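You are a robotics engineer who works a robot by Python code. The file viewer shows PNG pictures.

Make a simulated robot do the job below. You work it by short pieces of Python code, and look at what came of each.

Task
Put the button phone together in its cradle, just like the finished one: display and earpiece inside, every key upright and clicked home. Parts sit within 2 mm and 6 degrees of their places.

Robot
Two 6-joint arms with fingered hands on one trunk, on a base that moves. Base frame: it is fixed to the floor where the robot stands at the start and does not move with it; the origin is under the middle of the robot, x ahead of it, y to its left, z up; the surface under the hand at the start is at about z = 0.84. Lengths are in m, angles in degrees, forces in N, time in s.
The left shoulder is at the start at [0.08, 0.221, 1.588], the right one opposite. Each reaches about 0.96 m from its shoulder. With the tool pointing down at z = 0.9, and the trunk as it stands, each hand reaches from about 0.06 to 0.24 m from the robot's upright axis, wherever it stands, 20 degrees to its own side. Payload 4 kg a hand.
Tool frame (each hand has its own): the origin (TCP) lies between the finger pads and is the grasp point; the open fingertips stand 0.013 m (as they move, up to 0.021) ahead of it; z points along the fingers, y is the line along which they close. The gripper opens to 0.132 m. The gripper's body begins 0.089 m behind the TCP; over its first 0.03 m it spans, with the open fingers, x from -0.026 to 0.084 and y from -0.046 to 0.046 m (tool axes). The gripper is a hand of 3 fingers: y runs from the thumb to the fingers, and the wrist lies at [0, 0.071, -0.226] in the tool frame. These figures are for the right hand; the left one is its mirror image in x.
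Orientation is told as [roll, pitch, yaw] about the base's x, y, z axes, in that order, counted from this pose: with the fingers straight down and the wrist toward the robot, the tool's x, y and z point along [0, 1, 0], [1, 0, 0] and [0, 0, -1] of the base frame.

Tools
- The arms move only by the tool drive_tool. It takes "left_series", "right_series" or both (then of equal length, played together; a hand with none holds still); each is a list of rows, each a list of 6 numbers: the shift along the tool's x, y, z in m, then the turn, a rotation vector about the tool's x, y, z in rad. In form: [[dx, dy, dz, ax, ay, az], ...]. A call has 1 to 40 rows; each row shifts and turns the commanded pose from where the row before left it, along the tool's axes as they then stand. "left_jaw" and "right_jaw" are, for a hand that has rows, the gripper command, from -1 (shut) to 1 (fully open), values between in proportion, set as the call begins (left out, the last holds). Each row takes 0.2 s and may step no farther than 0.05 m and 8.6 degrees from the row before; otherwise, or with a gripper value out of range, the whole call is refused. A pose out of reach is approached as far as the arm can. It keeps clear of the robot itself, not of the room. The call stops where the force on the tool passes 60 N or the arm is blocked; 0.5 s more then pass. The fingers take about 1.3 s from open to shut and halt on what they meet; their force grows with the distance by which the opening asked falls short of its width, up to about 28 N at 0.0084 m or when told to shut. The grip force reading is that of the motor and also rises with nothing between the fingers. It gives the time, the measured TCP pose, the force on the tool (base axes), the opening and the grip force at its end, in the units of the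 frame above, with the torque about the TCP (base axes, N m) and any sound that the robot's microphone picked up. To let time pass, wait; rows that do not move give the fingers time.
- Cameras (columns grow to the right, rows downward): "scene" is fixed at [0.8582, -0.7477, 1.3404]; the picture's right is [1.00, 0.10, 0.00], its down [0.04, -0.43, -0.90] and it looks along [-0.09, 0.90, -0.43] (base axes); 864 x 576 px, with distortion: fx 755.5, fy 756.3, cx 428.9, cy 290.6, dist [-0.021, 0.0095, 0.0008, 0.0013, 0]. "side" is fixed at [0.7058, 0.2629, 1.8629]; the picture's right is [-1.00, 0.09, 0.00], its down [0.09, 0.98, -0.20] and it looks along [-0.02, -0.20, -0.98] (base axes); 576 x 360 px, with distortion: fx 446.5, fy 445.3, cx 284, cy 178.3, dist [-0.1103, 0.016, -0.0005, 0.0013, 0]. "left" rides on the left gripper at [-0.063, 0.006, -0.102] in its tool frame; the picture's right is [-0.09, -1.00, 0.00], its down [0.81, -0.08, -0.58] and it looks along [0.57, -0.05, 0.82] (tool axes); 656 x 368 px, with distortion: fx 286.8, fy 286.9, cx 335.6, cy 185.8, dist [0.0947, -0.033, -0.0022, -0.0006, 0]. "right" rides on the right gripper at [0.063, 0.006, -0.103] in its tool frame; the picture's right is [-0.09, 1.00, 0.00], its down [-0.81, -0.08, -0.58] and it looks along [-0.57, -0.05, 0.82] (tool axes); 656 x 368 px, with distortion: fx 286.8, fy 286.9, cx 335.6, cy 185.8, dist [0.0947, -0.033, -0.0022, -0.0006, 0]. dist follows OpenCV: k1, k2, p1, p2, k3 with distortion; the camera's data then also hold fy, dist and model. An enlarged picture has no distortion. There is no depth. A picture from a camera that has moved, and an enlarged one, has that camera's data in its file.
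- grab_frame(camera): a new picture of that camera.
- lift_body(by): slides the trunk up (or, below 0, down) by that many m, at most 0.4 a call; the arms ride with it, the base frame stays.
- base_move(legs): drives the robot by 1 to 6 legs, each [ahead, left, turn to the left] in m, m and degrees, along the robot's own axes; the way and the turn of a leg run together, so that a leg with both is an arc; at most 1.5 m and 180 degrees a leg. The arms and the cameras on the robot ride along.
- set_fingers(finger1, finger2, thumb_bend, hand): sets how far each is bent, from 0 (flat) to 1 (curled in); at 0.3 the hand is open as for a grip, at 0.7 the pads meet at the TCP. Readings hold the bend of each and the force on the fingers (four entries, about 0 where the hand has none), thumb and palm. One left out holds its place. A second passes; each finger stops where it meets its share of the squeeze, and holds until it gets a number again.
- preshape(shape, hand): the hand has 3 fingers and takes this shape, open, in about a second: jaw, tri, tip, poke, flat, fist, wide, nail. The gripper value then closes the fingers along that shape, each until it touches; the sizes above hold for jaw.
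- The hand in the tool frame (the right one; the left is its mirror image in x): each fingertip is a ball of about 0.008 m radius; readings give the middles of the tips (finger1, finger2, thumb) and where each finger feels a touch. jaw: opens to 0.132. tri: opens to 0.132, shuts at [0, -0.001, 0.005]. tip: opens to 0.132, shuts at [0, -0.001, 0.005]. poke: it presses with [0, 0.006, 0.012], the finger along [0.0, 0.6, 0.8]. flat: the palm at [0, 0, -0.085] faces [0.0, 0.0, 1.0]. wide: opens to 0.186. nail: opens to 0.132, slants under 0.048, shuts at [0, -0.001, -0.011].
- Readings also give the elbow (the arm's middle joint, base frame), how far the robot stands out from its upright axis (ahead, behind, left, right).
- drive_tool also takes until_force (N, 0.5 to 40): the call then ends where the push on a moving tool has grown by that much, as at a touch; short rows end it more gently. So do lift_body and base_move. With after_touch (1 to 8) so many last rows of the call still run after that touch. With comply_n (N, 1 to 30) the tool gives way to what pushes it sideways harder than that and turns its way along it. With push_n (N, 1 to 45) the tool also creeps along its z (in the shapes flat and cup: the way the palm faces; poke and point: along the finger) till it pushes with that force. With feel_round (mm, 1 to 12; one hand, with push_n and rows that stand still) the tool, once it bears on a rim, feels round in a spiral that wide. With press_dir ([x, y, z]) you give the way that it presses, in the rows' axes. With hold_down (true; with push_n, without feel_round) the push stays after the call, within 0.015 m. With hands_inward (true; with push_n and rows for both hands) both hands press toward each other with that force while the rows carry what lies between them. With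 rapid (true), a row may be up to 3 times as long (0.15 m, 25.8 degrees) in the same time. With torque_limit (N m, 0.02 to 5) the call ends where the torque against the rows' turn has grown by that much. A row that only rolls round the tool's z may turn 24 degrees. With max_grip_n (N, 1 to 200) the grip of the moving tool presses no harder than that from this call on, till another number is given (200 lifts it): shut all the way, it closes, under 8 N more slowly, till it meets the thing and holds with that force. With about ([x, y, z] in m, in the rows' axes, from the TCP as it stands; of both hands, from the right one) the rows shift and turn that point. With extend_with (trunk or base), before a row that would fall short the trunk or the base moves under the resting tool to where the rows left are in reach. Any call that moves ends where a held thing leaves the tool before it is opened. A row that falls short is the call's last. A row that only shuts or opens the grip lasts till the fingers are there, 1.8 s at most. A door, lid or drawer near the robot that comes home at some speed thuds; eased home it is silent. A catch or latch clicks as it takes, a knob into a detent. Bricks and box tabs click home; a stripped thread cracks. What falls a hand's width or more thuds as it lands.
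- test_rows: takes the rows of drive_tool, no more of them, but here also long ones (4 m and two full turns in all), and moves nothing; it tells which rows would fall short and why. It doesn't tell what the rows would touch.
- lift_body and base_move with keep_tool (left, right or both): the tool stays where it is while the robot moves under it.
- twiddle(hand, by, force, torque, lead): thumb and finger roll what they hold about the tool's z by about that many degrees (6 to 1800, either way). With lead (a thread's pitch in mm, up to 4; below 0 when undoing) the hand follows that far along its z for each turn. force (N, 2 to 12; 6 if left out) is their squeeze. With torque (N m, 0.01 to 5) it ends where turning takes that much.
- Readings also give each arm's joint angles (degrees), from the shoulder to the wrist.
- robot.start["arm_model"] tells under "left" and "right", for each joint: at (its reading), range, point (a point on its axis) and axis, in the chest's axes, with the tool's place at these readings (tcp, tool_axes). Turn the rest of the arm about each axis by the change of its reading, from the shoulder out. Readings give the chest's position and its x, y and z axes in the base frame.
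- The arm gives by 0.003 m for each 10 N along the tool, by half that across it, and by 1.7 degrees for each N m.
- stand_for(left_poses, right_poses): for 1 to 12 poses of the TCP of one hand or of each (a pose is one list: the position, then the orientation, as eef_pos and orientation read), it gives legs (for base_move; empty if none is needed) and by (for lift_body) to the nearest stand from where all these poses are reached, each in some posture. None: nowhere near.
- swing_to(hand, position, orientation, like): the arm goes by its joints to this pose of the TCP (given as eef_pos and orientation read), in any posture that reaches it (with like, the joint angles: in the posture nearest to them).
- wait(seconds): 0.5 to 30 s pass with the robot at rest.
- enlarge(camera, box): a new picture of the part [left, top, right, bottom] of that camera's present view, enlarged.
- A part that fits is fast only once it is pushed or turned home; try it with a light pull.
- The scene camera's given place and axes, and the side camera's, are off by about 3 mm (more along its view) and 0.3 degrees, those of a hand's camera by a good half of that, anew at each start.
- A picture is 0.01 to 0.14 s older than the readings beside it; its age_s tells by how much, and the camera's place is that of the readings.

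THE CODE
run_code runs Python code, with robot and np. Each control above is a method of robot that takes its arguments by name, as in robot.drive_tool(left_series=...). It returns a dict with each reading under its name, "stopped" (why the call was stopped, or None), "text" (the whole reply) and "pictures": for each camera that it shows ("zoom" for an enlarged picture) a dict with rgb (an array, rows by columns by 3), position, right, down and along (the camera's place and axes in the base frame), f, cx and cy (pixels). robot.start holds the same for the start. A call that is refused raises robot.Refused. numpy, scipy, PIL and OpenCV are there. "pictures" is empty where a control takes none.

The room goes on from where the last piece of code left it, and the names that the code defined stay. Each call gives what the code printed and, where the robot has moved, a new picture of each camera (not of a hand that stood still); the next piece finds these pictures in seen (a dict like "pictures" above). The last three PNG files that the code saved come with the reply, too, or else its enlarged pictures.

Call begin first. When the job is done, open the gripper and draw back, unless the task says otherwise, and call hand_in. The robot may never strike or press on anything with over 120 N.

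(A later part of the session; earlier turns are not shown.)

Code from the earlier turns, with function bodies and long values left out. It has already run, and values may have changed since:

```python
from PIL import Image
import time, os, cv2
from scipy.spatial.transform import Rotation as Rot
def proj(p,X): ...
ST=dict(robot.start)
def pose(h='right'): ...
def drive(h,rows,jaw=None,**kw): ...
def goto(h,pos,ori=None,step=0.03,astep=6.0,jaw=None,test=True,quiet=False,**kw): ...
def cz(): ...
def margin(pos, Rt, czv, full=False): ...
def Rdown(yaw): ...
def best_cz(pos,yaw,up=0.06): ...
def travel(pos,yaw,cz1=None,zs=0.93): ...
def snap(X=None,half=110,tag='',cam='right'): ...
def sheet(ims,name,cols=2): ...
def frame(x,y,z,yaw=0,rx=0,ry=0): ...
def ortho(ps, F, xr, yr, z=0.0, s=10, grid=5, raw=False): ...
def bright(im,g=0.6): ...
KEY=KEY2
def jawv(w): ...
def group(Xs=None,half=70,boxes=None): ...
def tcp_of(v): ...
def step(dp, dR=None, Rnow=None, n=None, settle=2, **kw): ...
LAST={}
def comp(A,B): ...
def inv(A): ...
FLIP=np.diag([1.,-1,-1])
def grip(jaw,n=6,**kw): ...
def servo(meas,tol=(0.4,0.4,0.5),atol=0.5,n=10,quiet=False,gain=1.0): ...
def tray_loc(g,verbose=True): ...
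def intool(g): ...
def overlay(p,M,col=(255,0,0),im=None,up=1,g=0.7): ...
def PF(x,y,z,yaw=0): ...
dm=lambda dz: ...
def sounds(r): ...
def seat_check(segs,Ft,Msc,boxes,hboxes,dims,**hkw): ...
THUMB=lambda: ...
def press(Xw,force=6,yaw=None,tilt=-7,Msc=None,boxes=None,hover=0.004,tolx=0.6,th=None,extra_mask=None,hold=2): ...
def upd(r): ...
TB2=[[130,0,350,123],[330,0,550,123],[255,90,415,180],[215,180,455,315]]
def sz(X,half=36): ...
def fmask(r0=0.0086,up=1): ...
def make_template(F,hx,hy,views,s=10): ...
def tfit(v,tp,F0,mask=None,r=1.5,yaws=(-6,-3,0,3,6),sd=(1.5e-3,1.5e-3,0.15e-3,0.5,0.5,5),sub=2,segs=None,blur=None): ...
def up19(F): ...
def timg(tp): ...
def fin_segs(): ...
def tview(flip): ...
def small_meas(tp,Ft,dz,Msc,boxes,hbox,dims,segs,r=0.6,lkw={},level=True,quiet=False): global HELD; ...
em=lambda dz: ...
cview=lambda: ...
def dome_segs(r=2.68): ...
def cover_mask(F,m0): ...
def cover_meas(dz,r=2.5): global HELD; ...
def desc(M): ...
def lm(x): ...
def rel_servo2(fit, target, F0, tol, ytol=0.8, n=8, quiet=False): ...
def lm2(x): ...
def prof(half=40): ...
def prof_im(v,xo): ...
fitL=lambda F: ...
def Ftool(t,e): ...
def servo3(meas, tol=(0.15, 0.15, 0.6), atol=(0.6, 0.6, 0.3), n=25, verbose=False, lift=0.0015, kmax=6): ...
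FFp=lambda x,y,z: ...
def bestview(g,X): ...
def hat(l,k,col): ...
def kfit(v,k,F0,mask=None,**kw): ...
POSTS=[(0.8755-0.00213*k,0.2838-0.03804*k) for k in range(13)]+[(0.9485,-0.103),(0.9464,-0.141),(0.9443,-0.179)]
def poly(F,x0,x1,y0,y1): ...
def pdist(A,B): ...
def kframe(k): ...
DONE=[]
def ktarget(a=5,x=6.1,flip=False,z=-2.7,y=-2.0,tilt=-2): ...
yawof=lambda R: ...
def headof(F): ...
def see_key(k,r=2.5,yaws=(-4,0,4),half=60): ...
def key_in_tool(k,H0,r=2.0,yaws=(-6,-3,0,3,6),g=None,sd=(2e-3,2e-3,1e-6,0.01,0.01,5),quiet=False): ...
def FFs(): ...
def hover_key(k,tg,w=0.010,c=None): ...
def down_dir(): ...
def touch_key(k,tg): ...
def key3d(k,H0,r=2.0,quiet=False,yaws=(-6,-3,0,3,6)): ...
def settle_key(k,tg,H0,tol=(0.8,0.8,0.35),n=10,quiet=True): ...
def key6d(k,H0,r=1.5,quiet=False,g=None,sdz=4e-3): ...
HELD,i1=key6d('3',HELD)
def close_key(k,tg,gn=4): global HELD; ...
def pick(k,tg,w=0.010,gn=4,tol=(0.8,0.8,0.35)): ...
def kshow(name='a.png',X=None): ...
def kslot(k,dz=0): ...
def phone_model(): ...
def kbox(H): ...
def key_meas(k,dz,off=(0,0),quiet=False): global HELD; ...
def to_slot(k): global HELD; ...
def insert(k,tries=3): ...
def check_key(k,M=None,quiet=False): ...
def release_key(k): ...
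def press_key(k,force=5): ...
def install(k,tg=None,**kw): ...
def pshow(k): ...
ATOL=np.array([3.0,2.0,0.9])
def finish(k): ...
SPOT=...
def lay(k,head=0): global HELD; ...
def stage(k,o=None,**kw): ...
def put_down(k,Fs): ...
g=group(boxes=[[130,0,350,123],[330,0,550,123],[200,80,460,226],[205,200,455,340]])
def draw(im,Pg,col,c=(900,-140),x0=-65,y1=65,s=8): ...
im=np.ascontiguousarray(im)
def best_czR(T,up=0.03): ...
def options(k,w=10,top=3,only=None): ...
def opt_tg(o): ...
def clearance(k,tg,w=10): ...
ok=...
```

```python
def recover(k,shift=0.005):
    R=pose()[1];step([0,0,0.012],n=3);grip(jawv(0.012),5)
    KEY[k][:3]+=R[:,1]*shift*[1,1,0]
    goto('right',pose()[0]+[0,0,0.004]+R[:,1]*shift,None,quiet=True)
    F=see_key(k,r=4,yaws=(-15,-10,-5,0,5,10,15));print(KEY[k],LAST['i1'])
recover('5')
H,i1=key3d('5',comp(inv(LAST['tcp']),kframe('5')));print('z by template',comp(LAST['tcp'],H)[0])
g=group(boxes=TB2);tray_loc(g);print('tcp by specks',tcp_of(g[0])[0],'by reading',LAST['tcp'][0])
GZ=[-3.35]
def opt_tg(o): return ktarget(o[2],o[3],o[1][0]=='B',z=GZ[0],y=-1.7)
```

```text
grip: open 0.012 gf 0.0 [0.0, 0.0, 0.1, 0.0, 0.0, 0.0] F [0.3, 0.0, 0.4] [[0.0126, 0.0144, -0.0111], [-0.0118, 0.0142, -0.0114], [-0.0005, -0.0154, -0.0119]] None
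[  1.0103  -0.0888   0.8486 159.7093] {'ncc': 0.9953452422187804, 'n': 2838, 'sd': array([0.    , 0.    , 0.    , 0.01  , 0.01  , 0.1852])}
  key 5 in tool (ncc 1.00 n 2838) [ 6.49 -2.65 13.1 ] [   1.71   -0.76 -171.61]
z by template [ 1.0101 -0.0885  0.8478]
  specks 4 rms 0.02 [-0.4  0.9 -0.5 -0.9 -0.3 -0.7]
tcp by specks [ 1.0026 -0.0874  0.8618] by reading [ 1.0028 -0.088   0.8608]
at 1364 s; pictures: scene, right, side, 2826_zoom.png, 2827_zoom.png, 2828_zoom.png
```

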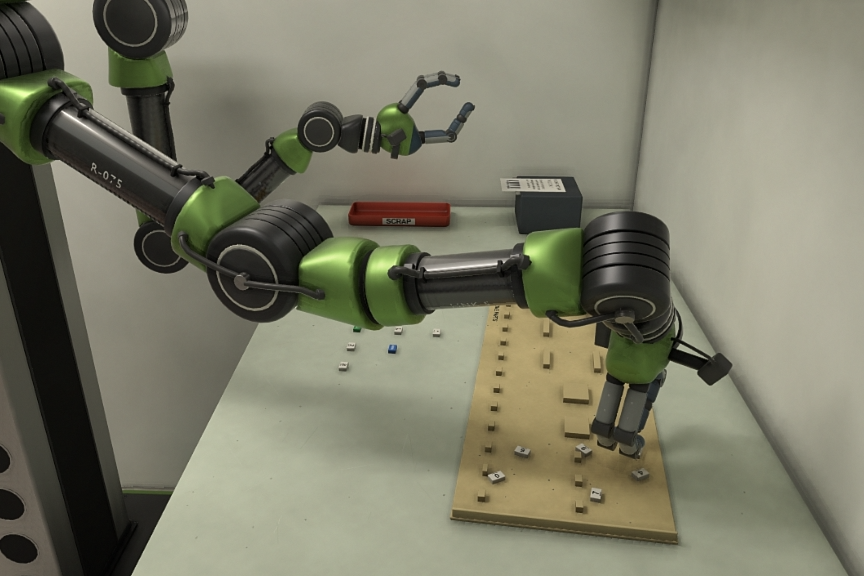

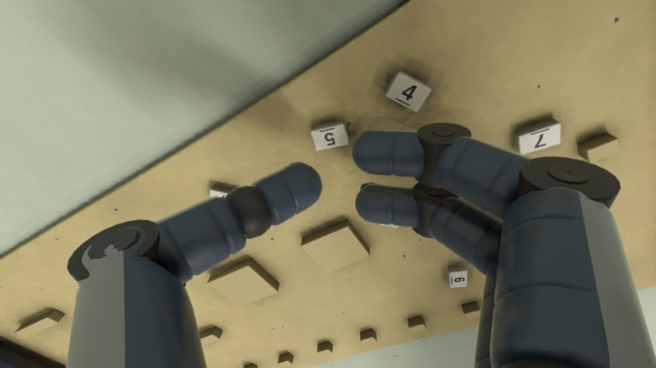

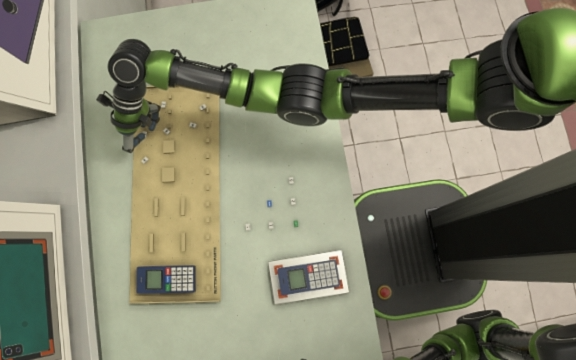

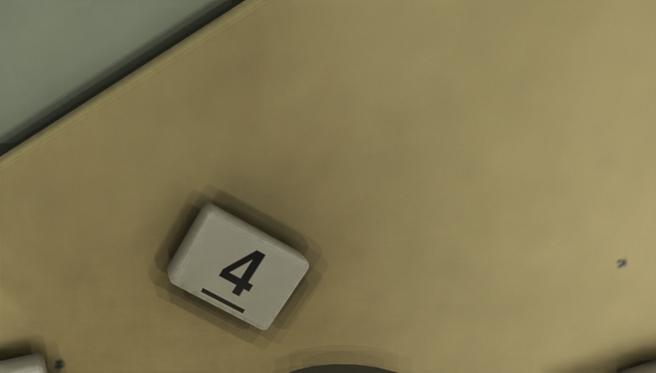

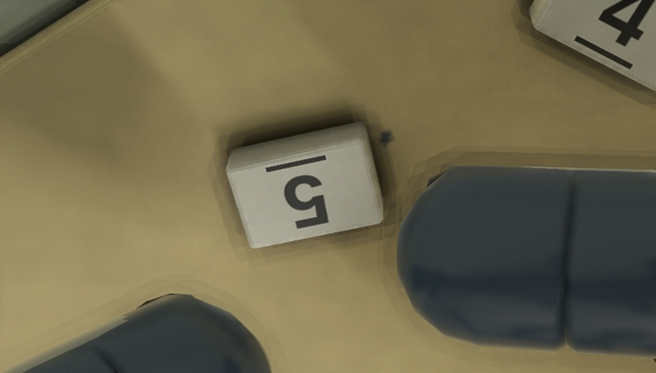

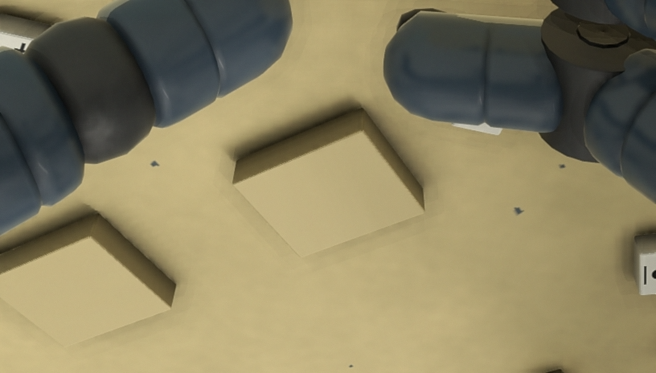

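```python
ok=stage('5');print(ok)
```

```text
5 (2.5, 'B1', 5, 6.1, 'y244', 'm14', (3.7, '4', 0))
grip: open 0.0099 gf 0.0 [0.0, 0.1, 0.0, 0.1, 0.0, 0.0] F [1.3, 0.2, 0.1] [[0.012, 0.0131, -0.0113], [-0.012, 0.0127, -0.011], [-0.0005, -0.0143, -0.0124]] None
  [5] err tool mm [ 0.56 -0.05 -0.4 ] deg [-0.15  0.15 -0.12] OK
  [1] err tool mm [-0.27  0.7   0.  ] deg [-0.   -0.    0.05] OK
  key 5 in tool (ncc 0.97 n 2218) [ 5.84 -1.   -3.06] [   1.89   -0.   -174.13]
  key 5 in tool (ncc 0.97 n 2373) [ 5.82 -0.89 -3.01] [   1.38    0.53 -174.11]
  closed 0.0027 [3.8 0.  4.1] lifted 0.0028 [3.7 0.  3.8] HOLDS
['6 rows', 'trunk 1.51', '36 rows'] [0.7845, 0.1055, 0.8599] [-0.1, -0.1, 84.2] [-15.3, 22.0, 0.0, 59.5, -36.2, -98.5, -65.2] open 0.0021
  key 5 in tool (ncc 0.97 n 2117) [ 5.67 -1.86 -2.41] [  10.46    1.11 -173.79]
  top z at touch 0.8448 lies at [ 0.7796  0.1055  0.8447 -0.3076] 1.0
True
at 1398 s; pictures: scene, right, left, side, 2861_zoom.png, 2867_zoom.png, 2873_zoom.png
```

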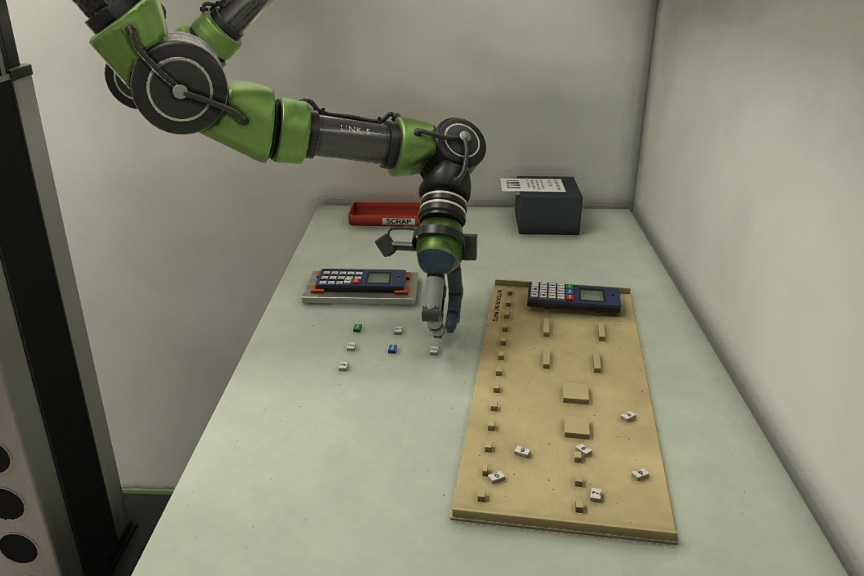

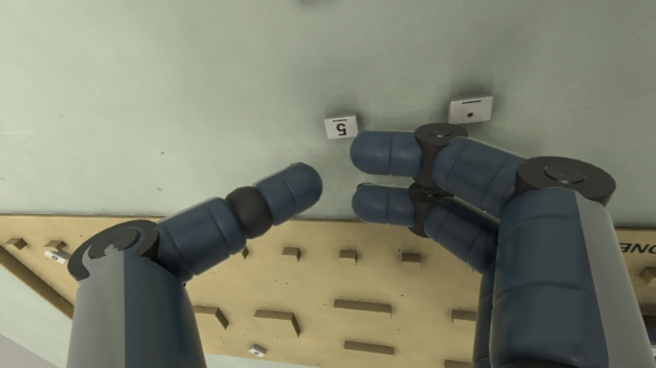

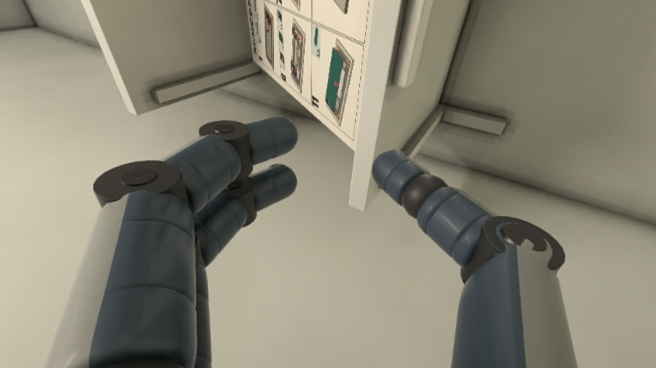

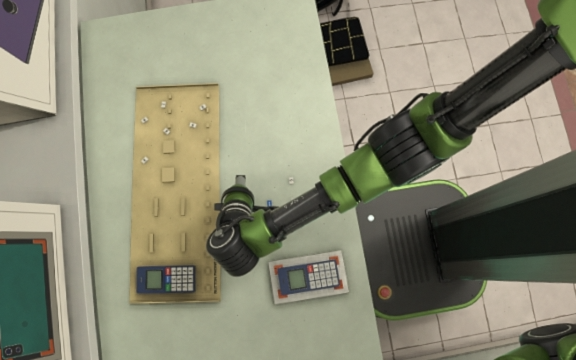

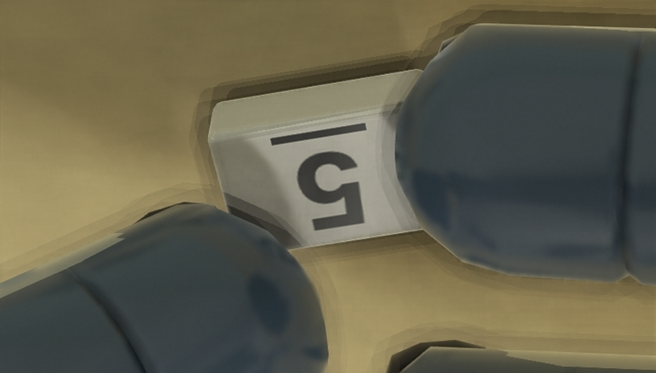

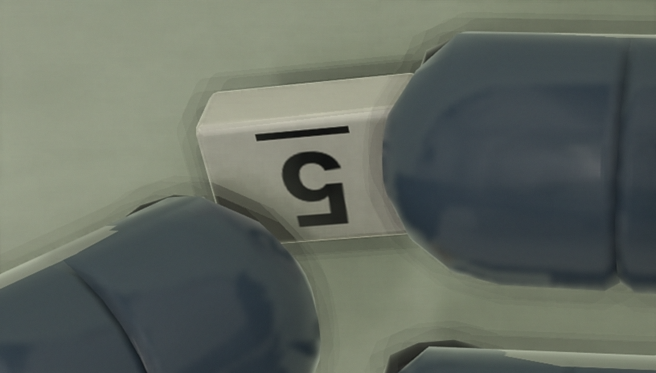

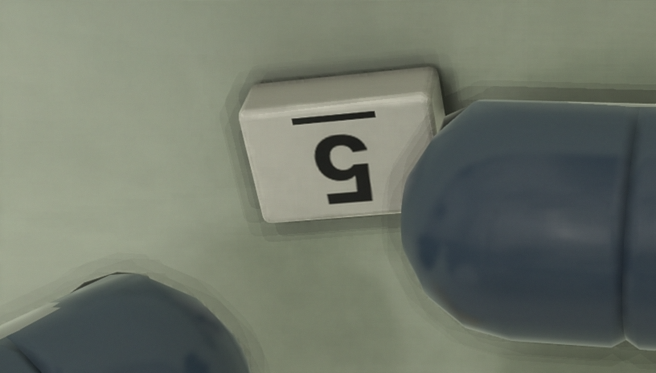

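```python
def thumb_pose(X,yaw,tilt,w):
    Rt=Rdown(yaw)@Rot.from_euler('x',tilt,degrees=True).as_matrix();th=np.array([0,-(w/2+0.0073),-0.0002]);return (np.array(X)-Rt@th,Rt)
for y in (240,250,260,270): print('9',y,best_czR(thumb_pose([0.94,-0.091,0.846],y,-14,0.022)),best_czR(thumb_pose([0.957,-0.091,0.846],y,-14,0.022)))
for y in (70,80,90,100,110,120): print('0',y,best_czR(thumb_pose([0.85,-0.148,0.846],y,-14,0.022)),best_czR(thumb_pose([0.87,-0.148,0.846],y,-14,0.022)))
print(poly(kframe('0'),-4.9,4.9,-7.4,7.4),poly(kframe('9'),-4.9,4.9,-7.4,7.4))
```

```text
9 240 (1.3900000000000001, 14.221366524972108) (1.35, 14.762359393088957)
9 250 (1.37, 16.37796955636581) (1.33, 16.113690623696208)
9 260 (1.36, 15.684764999138931) (1.32, 14.970016697110811)
9 270 (1.34, 13.048716147654691) (1.3, 10.540553944805396)
0 70 (1.4900000000000002, 16.063511899951944) (1.4600000000000002, 16.311058158864082)
0 80 (1.5000000000000002, 15.246357653490236) (1.4700000000000002, 15.863397430802568)
0 90 (1.5100000000000002, 14.258320145855553) (1.4800000000000002, 15.267763374214745)
0 100 (1.5100000000000002, 16.87952334448566) (1.4900000000000002, 14.4257835704204)
0 110 (1.5100000000000002, 19.117685459409124) (1.4900000000000002, 16.917302413519717)
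0 120 (1.5100000000000002, 20.979612333961278) (1.5000000000000002, 15.514934734544973)
[[ 856.6282 -142.9149]
 [ 861.8095 -151.2332]
 [ 874.3718 -143.4083]
 [ 869.1905 -135.09  ]] [[954.1468 -81.5636]
 [946.9177 -88.1803]
 [956.9103 -99.0977]
 [964.1393 -92.481 ]]
at 1398 s; pictures: none, as the robot has not moved
```

```python
def nudge(k,dirdeg,yaw,dist,inner=1.5,w=0.022):
    # push key k along its long axis (world direction dirdeg) with the side of the thumb nail
    grip(jawv(w),6,max_grip_n=4);w=ST['right_opening']
    d=np.array([np.cos(np.radians(dirdeg)),np.sin(np.radians(dirdeg)),0]);ty=Rdown(yaw)[:,1]
    def start(F,dz): return thumb_pose(F[0]-d*(0.0074+0.0052+0.002)+ty*(inner-1.0)/1000+[0,0,-0.0024+dz],yaw,-14,w)
    T=start(kframe(k),0);c=best_czR((T[0]+d*dist/2,T[1]))[0]
    travel(T[0]+[0,0,0.03],yaw,c,zs=0.89);goto('right',T[0]+[0,0,0.012],T[1],quiet=True)
    def meas():
        g=group(boxes=TB2+[kb()]);i0=tray_loc(g,False);F,i1=kfit(g[-2],k,kframe(k),fmask(),r=2.5,sd=(2e-3,2e-3,1e-6,0.01,0.01,5));print('  specks',i0['n'],'ncc %.2f'%i1['ncc'])
        if i1['ncc']<0.7: F=kframe(k)
        p,R=tcp_of(g[0]);T=start(F,0.007);LAST['g']=g;return T[0]-p,T[1]@R.T,R
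    def kb():
        u,v=proj(snap(),kframe(k)[0])[0];return [float(u-60),float(v-34),float(u+60),float(v+34)]
    servo(meas,tol=(0.7,0.7,0.7),atol=1.2,quiet=True,n=6,gain=0.8)
    r=step([0,0,-0.007],n=7,until_force=2.0);print(r['stopped'],FFs())
    if r['stopped'] or FFs().max()>0.8: return False
    r=step(d*(dist+0.002),n=16,until_force=3.0);print(r['stopped'],FFs())
    step(-d*0.002+[0,0,0.012],n=3)
    KEY[k][:2]+=d[:2]*dist
    goto('right',kframe(k)[0]+[0,0,0.022]-Rdown(yaw)[:,0]*0.008,Rdown(yaw),quiet=True)
    return True
ok=nudge('9',-47.5,222.5,0.030)
g=group([kframe('9')[0]],90);sheet([g[0]],'a.png',1)
if ok: see_key('9',r=4,yaws=range(-20,21,5));print(KEY['9'],options('9'))
```

```text
grip: open 0.022 gf 0.0 [0.0, 0.0, 0.0, 0.0, 0.0, 0.1] F [0.2, 0.8, 0.1] [[0.012, 0.0189, -0.0096], [-0.0115, 0.0191, -0.0111], [0.0009, -0.0201, -0.0122]] None
['36 rows', 'trunk 1.37', '6 rows'] [0.9325, -0.0916, 0.8807] [0.2, 0.2, -137.5] [18.3, 34.7, 0.0, 65.8, 33.7, -78.0, 122.1] open 0.022
  specks 6 ncc 0.99
  specks 5 ncc 0.99
  specks 4 ncc 0.99
  [2] err tool mm [ 0.05  0.54 -0.18] deg [-0.14  0.04  0.05] OK
None [0.  0.1 0. ]
None [0.  0.  0.1]
[   0.9748   -0.115     0.8486 -142.6389] [(1.6, 'A1', 11, 7.2, 'y116', 'm14', (3.0, 'post', 0)), (1.6, 'A1', 18, 6.1, 'y109', 'm14', (4.8, 'post', 0)), (1.5, 'A1', 11, 6.1, 'y116', 'm14', (1.9, 'post', 0))]
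at 1423 s; pictures: scene, right, left, side, a.png
```

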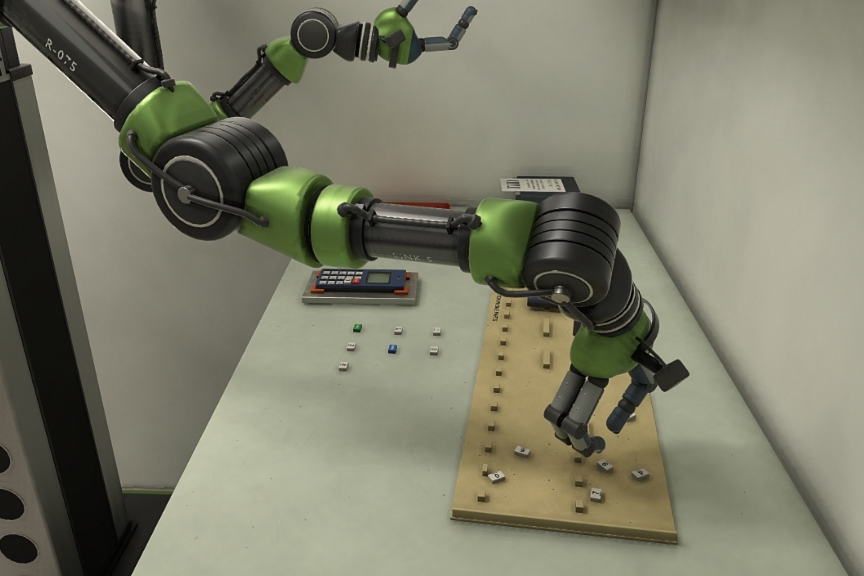

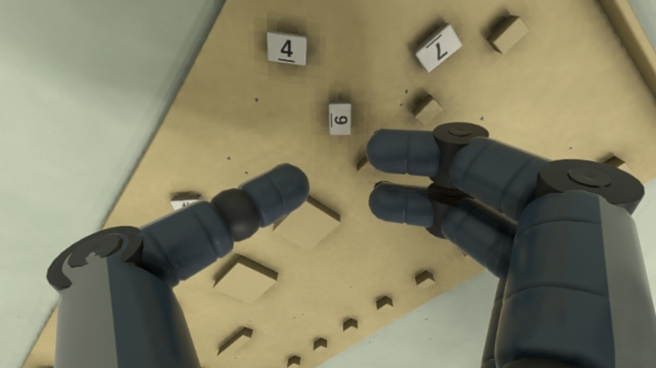

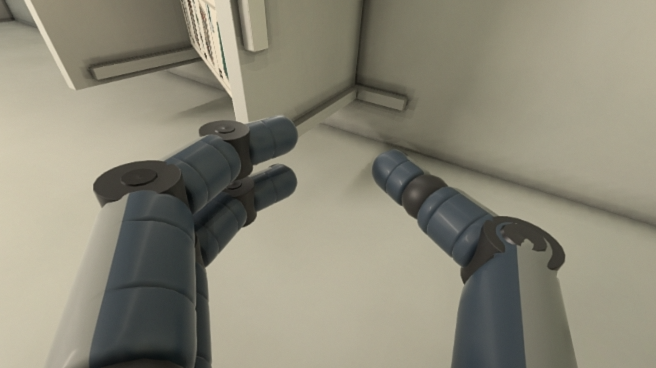

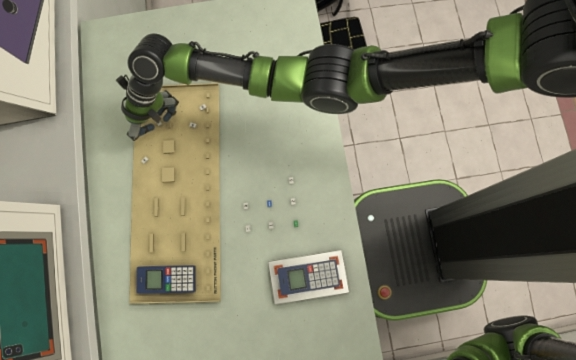

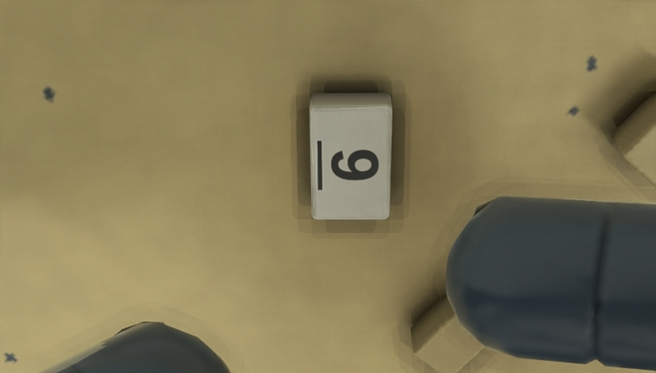

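```python
def held_tilt(): return Rot.from_matrix(FLIP@HELD[1]).as_euler('xyz',degrees=True)
def install(k,o=None,**kw):
    global HELD
    o=o or options(k,top=1,only=[(False,1)])[0];print(k,o)
    if not pick(k,opt_tg(o),**kw): print('pick failed');return False
    step([0,0,0.008],n=2,settle=0)
    T=comp(kslot(k,10),inv(HELD));y=yawof(T[1])
    travel(T[0]+[0,0,0.012],y,best_cz(T[0],y,0.03)[0],zs=0.885)
    HELD,i1=key6d(k,HELD)
    if i1['ncc']<0.8 or np.abs(held_tilt()[:2]).max()>8: print('held badly');return False
    T=comp(kslot(k,8),inv(HELD));goto('right',T[0],T[1],quiet=True)
    servo3(key_meas(k,5.0,quiet=True),tol=(0.9,0.9,1.0),atol=ATOL,n=4,lift=0.001)
    if not insert(k): print('insert failed');return False
    return finish(k)
ok=install('6');print(ok);pshow('6')
```

```text
6 (1.6, 'A1', 18, 6.1, 'y140', 'm25', (2.6, 'post', 0))
grip: open 0.0091 gf 0.0 [0.0, 0.0, 0.0, 0.0, 0.1, 0.0] F [-0.6, 0.2, 0.1] [[0.0122, 0.0127, -0.0103], [-0.0121, 0.0138, -0.0105], [-0.0005, -0.0135, -0.0119]] None
['9 rows', 'trunk 1.58', '37 rows', 'trunk 1.37', '6 rows'] [0.8919, -0.0939, 0.8652] [0.2, -0.5, 140.5] [10.1, 24.7, 0.0, 79.1, -21.7, -70.5, -145.9] open 0.0091
  [2] err tool mm [ 0.64  0.3  -0.34] deg [ 0.05  0.32 -0.51] OK
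  [3] err tool mm [0.19 0.59 0.2 ] deg [ 0.01 -0.01 -0.38] OK
  key 6 in tool (ncc 0.99 n 2159) [ 5.93 -1.06 -2.91] [-2.38  0.36 15.94]
  key 6 in tool (ncc 0.99 n 2219) [ 5.86 -0.74 -2.69] [-0.79 -0.62 15.74]
  closed 0.0019 [3.8 0.1 4.2] lifted 0.0016 [3.8 0.  3.9] HOLDS
['4 rows', 'trunk 1.58', '38 rows', 'trunk 1.37', '3 rows'] [0.6173, 0.2632, 0.8835] [0.0, 0.1, -102.2] [-28.4, -2.8, 0.0, 118.5, 27.7, -85.9, 139.6] open 0.002
  key 6 in tool (ncc 0.95 n 2347) [ 5.94 -1.2  -2.99] [-4.5  -2.76 12.11]
  [1] err tool mm [ 0.34 -0.33  0.05] deg [-0.46  0.38  0.73] OK
   bottom off [-0.4  -0.26  5.05] [ 0.4 -0.4 -0.7] fit 0.89/522 ncc 0.98 held [ 6.05 -1.17 -3.18] Fz -0.3 [3.5 0.  3.5]
   bottom off [0.35 0.22 3.97] [ 0.4 -0.5 -0.7] fit 0.87/502 ncc 0.98 held [ 6.05 -1.17 -3.18] Fz -0.6 [3.6 0.  3.4]
   bottom off [0.01 0.08 3.4 ] [ 0.4 -0.4 -0.7] fit 0.89/494 ncc 0.98 held [ 6.05 -1.17 -3.18] Fz -0.6 [3.5 0.  3.6]
  [2] err tool mm [0.01 0.08 0.09] deg [-0.45  0.42  0.73] OK
   bottom off [-0.18 -0.06  1.54] [ 0.5 -0.5 -0.8] fit 0.85/481 ncc 0.98 held [ 6.05 -1.15 -3.19] Fz 0.0 [3.4 0.  3.8]
  6 seat off [-0.14 -0.11  0.05] [-0.2 -0.3 -1.3] fit 0.91 ncc 1.00
  [1] err tool mm [-0.35 -0.67 -0.27] deg [ 0.21 -0.07  0.12] OK
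   >>> heard: snap t= 1489.1
  press F [-0.1, 2.2, 6.6] [0.  0.  6.2] None
  6 seat off [-0.01  0.03  0.19] [-0.1 -0.4 -1.2] fit 0.94 ncc 1.00
True
at 1491 s; pictures: scene, right, side, a.png
```

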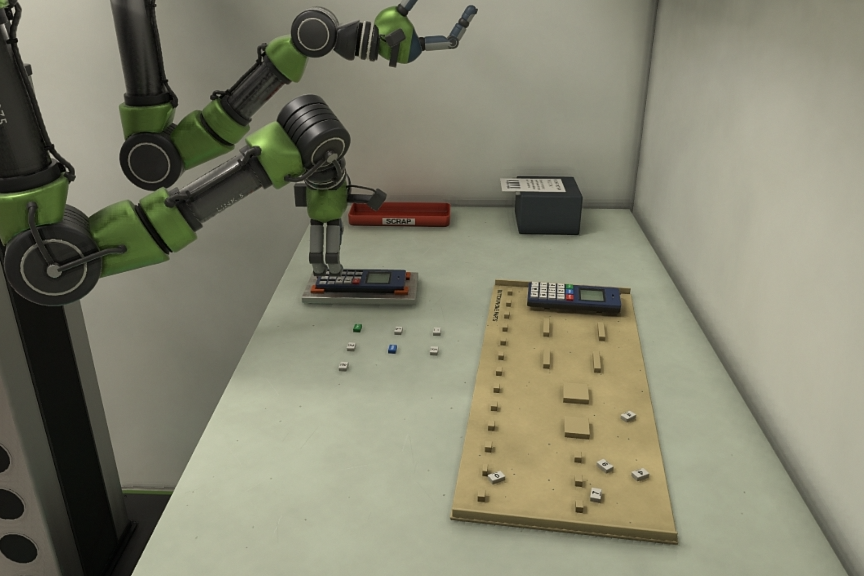

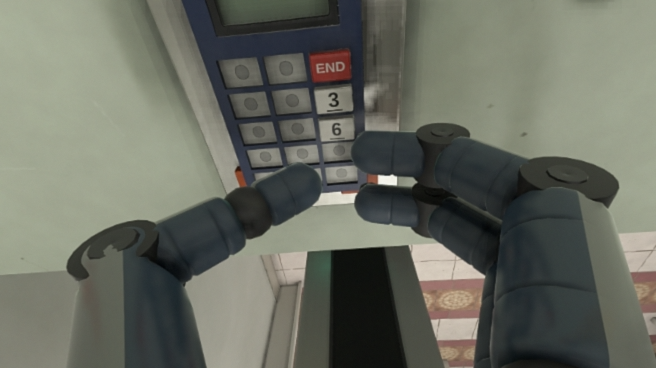

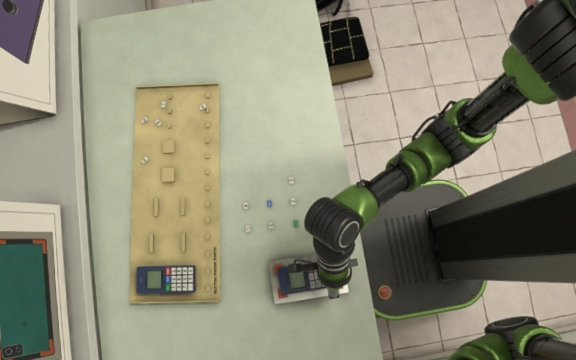

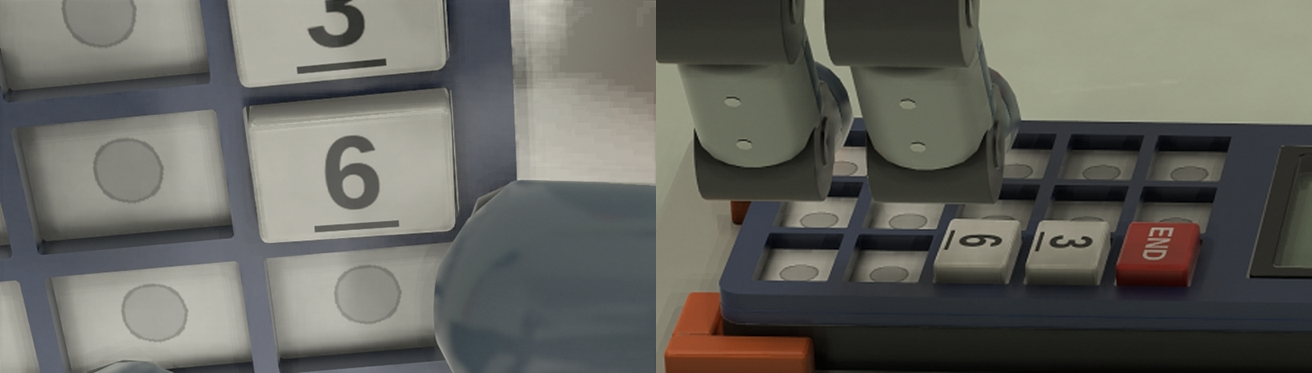

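```python
STD=(0,'A1',5,6.1)
ok=install('MENU',STD);print(ok);pshow('MENU')
```

```text
MENU (0, 'A1', 5, 6.1)
grip: open 0.0097 gf 0.1 [0.0, 0.0, 0.1, 0.1, 0.0, 0.0] F [0.0, -0.8, 0.1] [[0.0118, 0.0132, -0.0106], [-0.0121, 0.0125, -0.0102], [-0.0003, -0.0143, -0.0123]] None
['trunk 1.39', '11 rows'] [0.716, 0.1022, 0.8618] [-0.2, 0.7, -94.9] [0.7, 4.2, 0.0, 104.4, 40.8, -99.1, 108.0] open 0.0097
  [3] err tool mm [ 0.32 -0.48 -0.46] deg [0.46 0.13 0.16] OK
  [2] err tool mm [0.01 0.71 0.01] deg [-0.   -0.01  0.29] OK
  key MENU in tool (ncc 0.98 n 2365) [ 5.85 -1.18 -2.63] [-1.27 -0.71  4.91]
  key MENU in tool (ncc 0.98 n 2288) [ 6.01 -0.85 -2.82] [-1.08 -1.33  5.3 ]
  closed 0.0031 [3.7 0.1 4.4] lifted 0.0029 [3.6 0.  3.6] HOLDS
['11 rows'] [0.6399, 0.2793, 0.884] [-0.3, 0.1, -91.7] [-27.3, 2.5, 0.0, 110.4, 33.0, -88.9, 129.3] open 0.0028
  key MENU in tool (ncc 0.96 n 2279) [ 5.87 -0.84 -2.5 ] [-0.21 -1.25  4.91]
  [1] err tool mm [0.63 0.37 0.57] deg [0.6  0.7  0.22] OK
   bottom off [-0.58  0.43  5.58] [-0.6 -0.7 -0.2] fit 0.92/459 ncc 0.97 held [ 5.97 -0.84 -2.67] Fz 0.1 [3.5 0.  3.5]
   bottom off [0.1  0.57 3.82] [-1.2 -0.1 -0.3] fit 0.90/452 ncc 0.98 held [ 5.85 -1.45 -3.01] Fz 0.1 [3.3 0.  3.4]
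   bottom off [-0.04  0.25  3.64] [-1.2 -0.1 -0.4] fit 0.90/452 ncc 0.98 held [ 5.85 -1.46 -3.01] Fz 0.4 [3.3 0.1 3.4]
   bottom off [-0.2   0.01  4.31] [-1.2 -0.1 -0.4] fit 0.88/462 ncc 0.98 held [ 5.85 -1.46 -3.  ] Fz 0.0 [3.3 0.  3.4]
   bottom off [-0.48 -0.4   3.99] [-1.2 -0.1 -0.4] fit 0.90/467 ncc 0.99 held [ 5.85 -1.47 -3.  ] Fz 0.2 [3.4 0.1 3.4]
   bottom off [0.28 0.31 4.42] [-1.2 -0.1 -0.4] fit 0.89/450 ncc 0.98 held [ 5.85 -1.47 -3.  ] Fz 0.5 [3.4 0.  3.4]
   bottom off [0.24 0.09 3.32] [-1.2 -0.1 -0.4] fit 0.90/453 ncc 0.98 held [ 5.85 -1.47 -3.  ] Fz 0.4 [3.4 0.  3.4]
   bottom off [ 0.03 -0.19  3.77] [-1.2 -0.1 -0.4] fit 0.87/461 ncc 0.98 held [ 5.85 -1.47 -3.  ] Fz 0.0 [3.4 0.  3.4]
  [7] err tool mm [-0.04 -0.19  0.47] deg [1.19 0.19 0.39] OK
   bottom off [ 0.22 -0.33  2.1 ] [-1.  -0.4 -0. ] fit 0.90/462 ncc 0.98 held [ 5.84 -1.45 -3.09] Fz 0.1 [3.6 0.  3.8]
   bottom off [ 0.1  -0.1   1.76] [-0.8 -2.6  0.1] fit 0.91/456 ncc 0.99 held [ 5.81 -1.39 -3.16] Fz 1.0 [3.9 0.  3.8]
  MENU seat off [-0.13 -0.23 -0.12] [ 0.1 -0.3  0.6] fit 0.86 ncc 0.99
  [1] err tool mm [-0.25  0.49 -0.2 ] deg [-0.13 -0.06  0.12] OK
   >>> heard: snap t= 1528.6
  press F [-0.7, 0.4, 5.4] [0. 0. 6.] None
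  MENU seat off [-0.19  0.01  0.01] [ 0.  -0.6  0.5] fit 0.87 ncc 0.99
True
at 1532 s; pictures: scene, right, left, side, a.png
```

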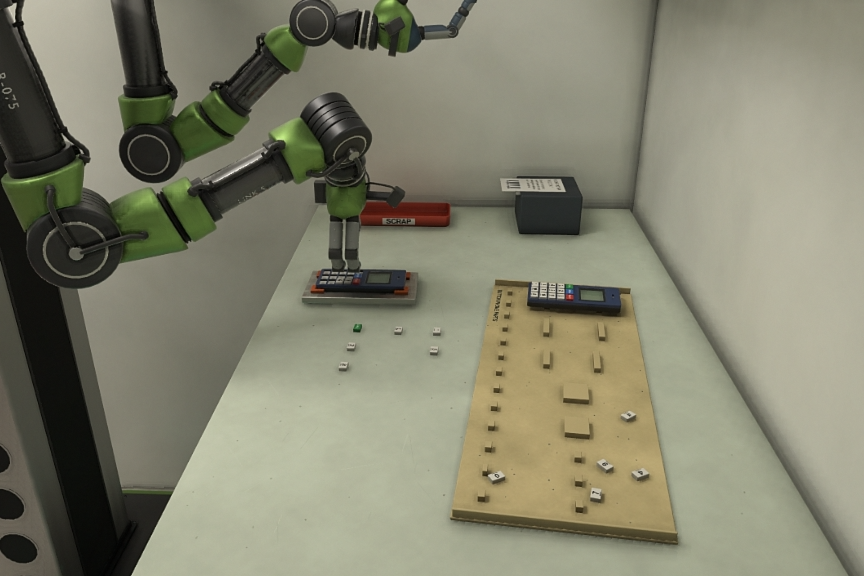

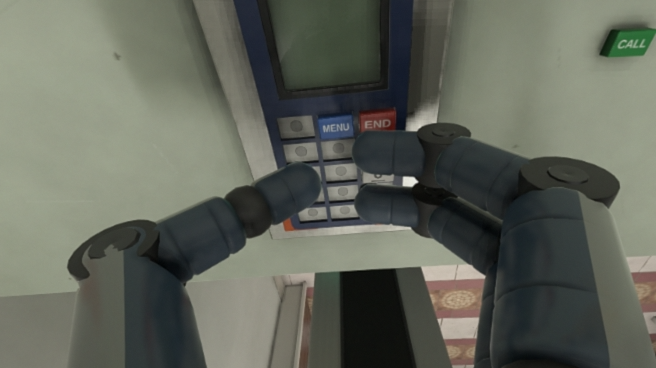

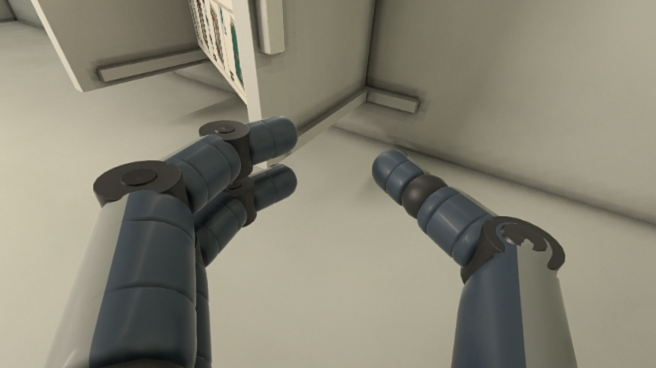

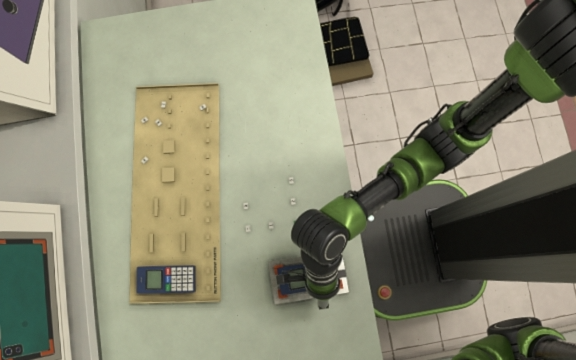

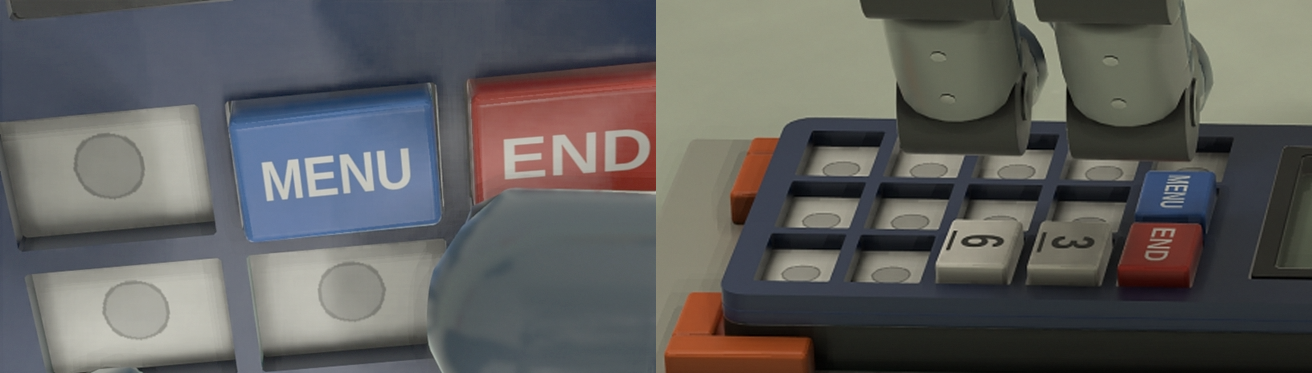

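```python
def insert(k,tries=3):
    mq=key_meas(k,3.3,quiet=True);m=key_meas(k,3.3)
    for t in range(tries):
        if not servo3(mq,tol=(0.2,0.2,0.6),atol=ATOL,n=30,lift=0.0012): return False
        r=drive('right',[[0]*6]*5,push_n=1.2,press_dir=down_dir());m()
        if LAST['off'][2]<1.9: return True
        r=drive('right',[[0]*6]*3,push_n=1.2,press_dir=down_dir());m()
        if LAST['off'][2]<2.0 or (LAST['off'][2]<2.35 and np.abs(LAST['off'][:2]).max()<0.25): return True
        step([0,0,0.0015],n=2)
    return False
for k in ('CALL','2'):
    ok=install(k,STD);print(ok)
    if not ok: break
pshow(k)
```

```text
CALL (0, 'A1', 5, 6.1)
grip: open 0.0094 gf 0.1 [0.1, 0.1, 0.0, 0.0, 0.0, 0.1] F [-0.4, -0.7, 0.4] [[0.0117, 0.013, -0.0117], [-0.0119, 0.0132, -0.011], [0.0013, -0.0134, -0.0125]] None
['8 rows'] [0.6605, 0.1571, 0.8634] [-0.1, 0.1, -95.1] [-8.9, -2.8, 0.0, 112.6, 37.9, -94.4, 115.8] open 0.0094
  [3] err tool mm [ 0.42 -0.31  0.37] deg [-0.05  0.13  0.25] OK
  [5] err tool mm [-0.7  -0.01 -0.  ] deg [-0.   -0.01  0.16] OK
  key CALL in tool (ncc 0.97 n 2285) [ 5.74 -0.49 -3.33] [-1.89 -0.17  8.88]
  key CALL in tool (ncc 0.98 n 2272) [ 5.72 -0.39 -3.11] [-0.25 -1.79  8.96]
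  closed 0.0023 [4.9 0.1 4.7] lifted 0.0016 [4.  0.1 4.2] HOLDS
['9 rows'] [0.6398, 0.2964, 0.884] [0.0, 0.1, -95.5] [-30.1, 3.1, 0.0, 109.5, 30.0, -85.3, 134.1] open 0.0017
  key CALL in tool (ncc 0.98 n 2292) [ 5.79 -1.69 -3.57] [-9.46 -3.71  9.35]
held badly
False
at 1551 s; pictures: scene, right, side, a.png
```

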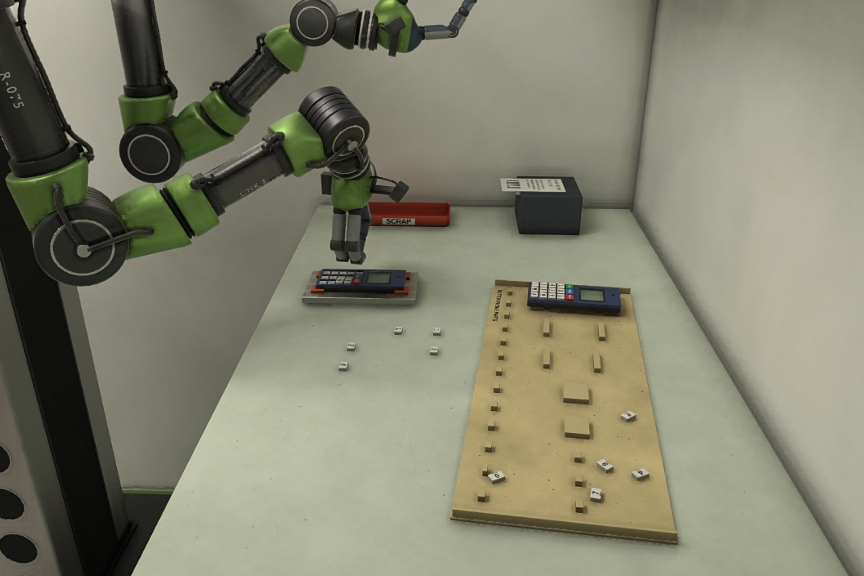

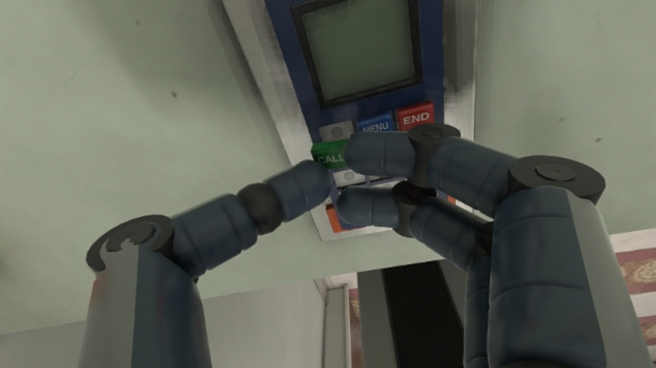

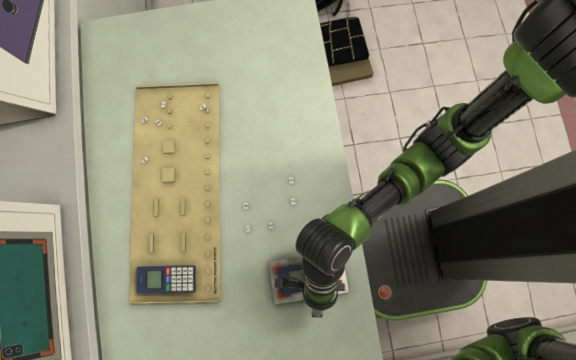

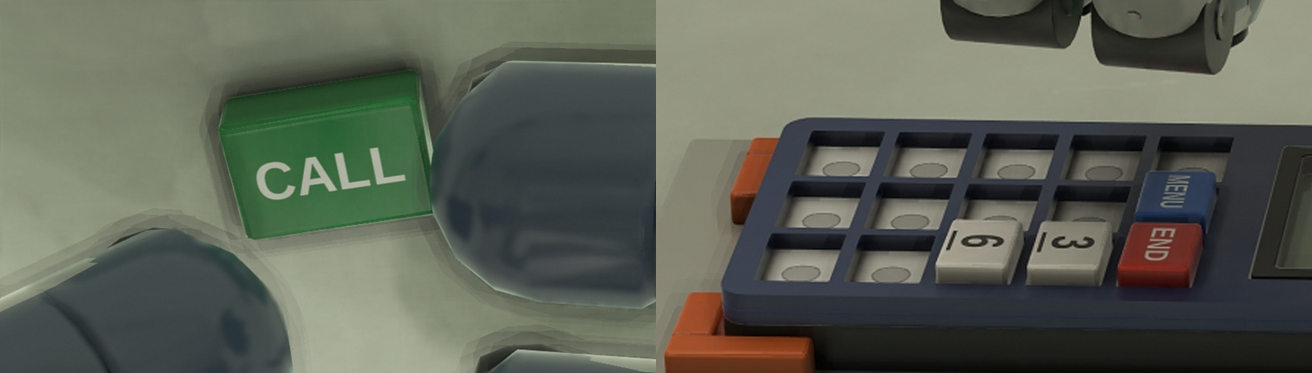

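```python
k='CALL';Fs=frame(*SPOT[k],0.8447,0);T=comp(Fs,inv(HELD));y=yawof(T[1])
travel(T[0]+[0,0,0.008],y,None,zs=0.885)
HELD,i1=key6d(k,HELD);print(ST['right_fingertips'],ST['right_bend'],FFs())
for i in range(3):
    drive('right',[[0]*6]*5);HELD,i1=key6d(k,HELD);print(ST['right_fingertips'],ST['right_opening'],FFs())
for i in range(5):
    drive('right',[[0,0,-0.002,0,0,0],[0,0,0.002,0,0,0],[0]*6]);HELD,i1=key6d(k,HELD);print(ST['right_fingertips'],ST['right_opening'],FFs())
```

```text
['9 rows'] [0.6644, 0.1553, 0.8498] [0.2, 0.1, -99.5] [-8.7, -4.0, 0.0, 111.4, 36.6, -89.8, 117.4] open 0.0008
  key CALL in tool (ncc 0.97 n 2176) [ 5.83 -1.25 -2.8 ] [-3.98 -3.71  9.01]
[[0.0118, 0.0108, -0.0096], [-0.0127, 0.0063, -0.0123], [-0.0006, -0.0114, -0.0114]] [0.73, 0.75, 0.57] [3.8 0.1 3.9]
  key CALL in tool (ncc 0.97 n 2176) [ 5.83 -1.25 -2.8 ] [-3.98 -3.71  9.03]
[[0.0118, 0.0108, -0.0096], [-0.0127, 0.0063, -0.0123], [-0.0006, -0.0114, -0.0114]] 0.0008 [3.8 0.1 4. ]
  key CALL in tool (ncc 0.97 n 2176) [ 5.83 -1.25 -2.82] [-3.98 -3.69  9.02]
[[0.0118, 0.0108, -0.0096], [-0.0127, 0.0063, -0.0123], [-0.0006, -0.0114, -0.0114]] 0.0008 [3.8 0.  3.9]
  key CALL in tool (ncc 0.97 n 2176) [ 5.84 -1.24 -2.82] [-3.98 -3.69  9.03]
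[[0.0118, 0.0108, -0.0096], [-0.0127, 0.0063, -0.0123], [-0.0006, -0.0114, -0.0114]] 0.0008 [3.8 0.1 3.9]
  key CALL in tool (ncc 0.97 n 2176) [ 5.83 -1.25 -2.82] [-3.98 -3.69  9.02]
[[0.0118, 0.0108, -0.0096], [-0.0127, 0.0063, -0.0123], [-0.0006, -0.0114, -0.0114]] 0.0008 [3.8 0.1 3.9]
  key CALL in tool (ncc 0.97 n 2176) [ 5.84 -1.25 -2.82] [-3.98 -3.69  9.04]
[[0.0118, 0.0108, -0.0096], [-0.0127, 0.0063, -0.0123], [-0.0006, -0.0114, -0.0114]] 0.0008 [3.8 0.  3.9]
  key CALL in tool (ncc 0.98 n 2176) [ 5.83 -1.25 -2.82] [-3.98 -3.69  9.01]
[[0.0118, 0.0108, -0.0096], [-0.0127, 0.0063, -0.0123], [-0.0006, -0.0114, -0.0114]] 0.0008 [3.7 0.1 3.8]
  key CALL in tool (ncc 0.96 n 2153) [ 5.88 -0.69 -2.8 ] [-0.86 -3.83  8.67]
[[0.0122, 0.011, -0.0091], [-0.0127, 0.0063, -0.0123], [-0.0006, -0.0114, -0.0114]] 0.0008 [4.9 0.  4.9]
  key CALL in tool (ncc 0.97 n 2145) [ 5.94 -0.66 -2.9 ] [-0.72 -4.04  8.63]
[[0.0122, 0.011, -0.0091], [-0.0127, 0.0063, -0.0123], [-0.0006, -0.0114, -0.0114]] 0.0008 [4.8 0.  4.9]
at 1560 s; pictures: scene, right, side, 3202_zoom.png, 3205_zoom.png, 3208_zoom.png
```

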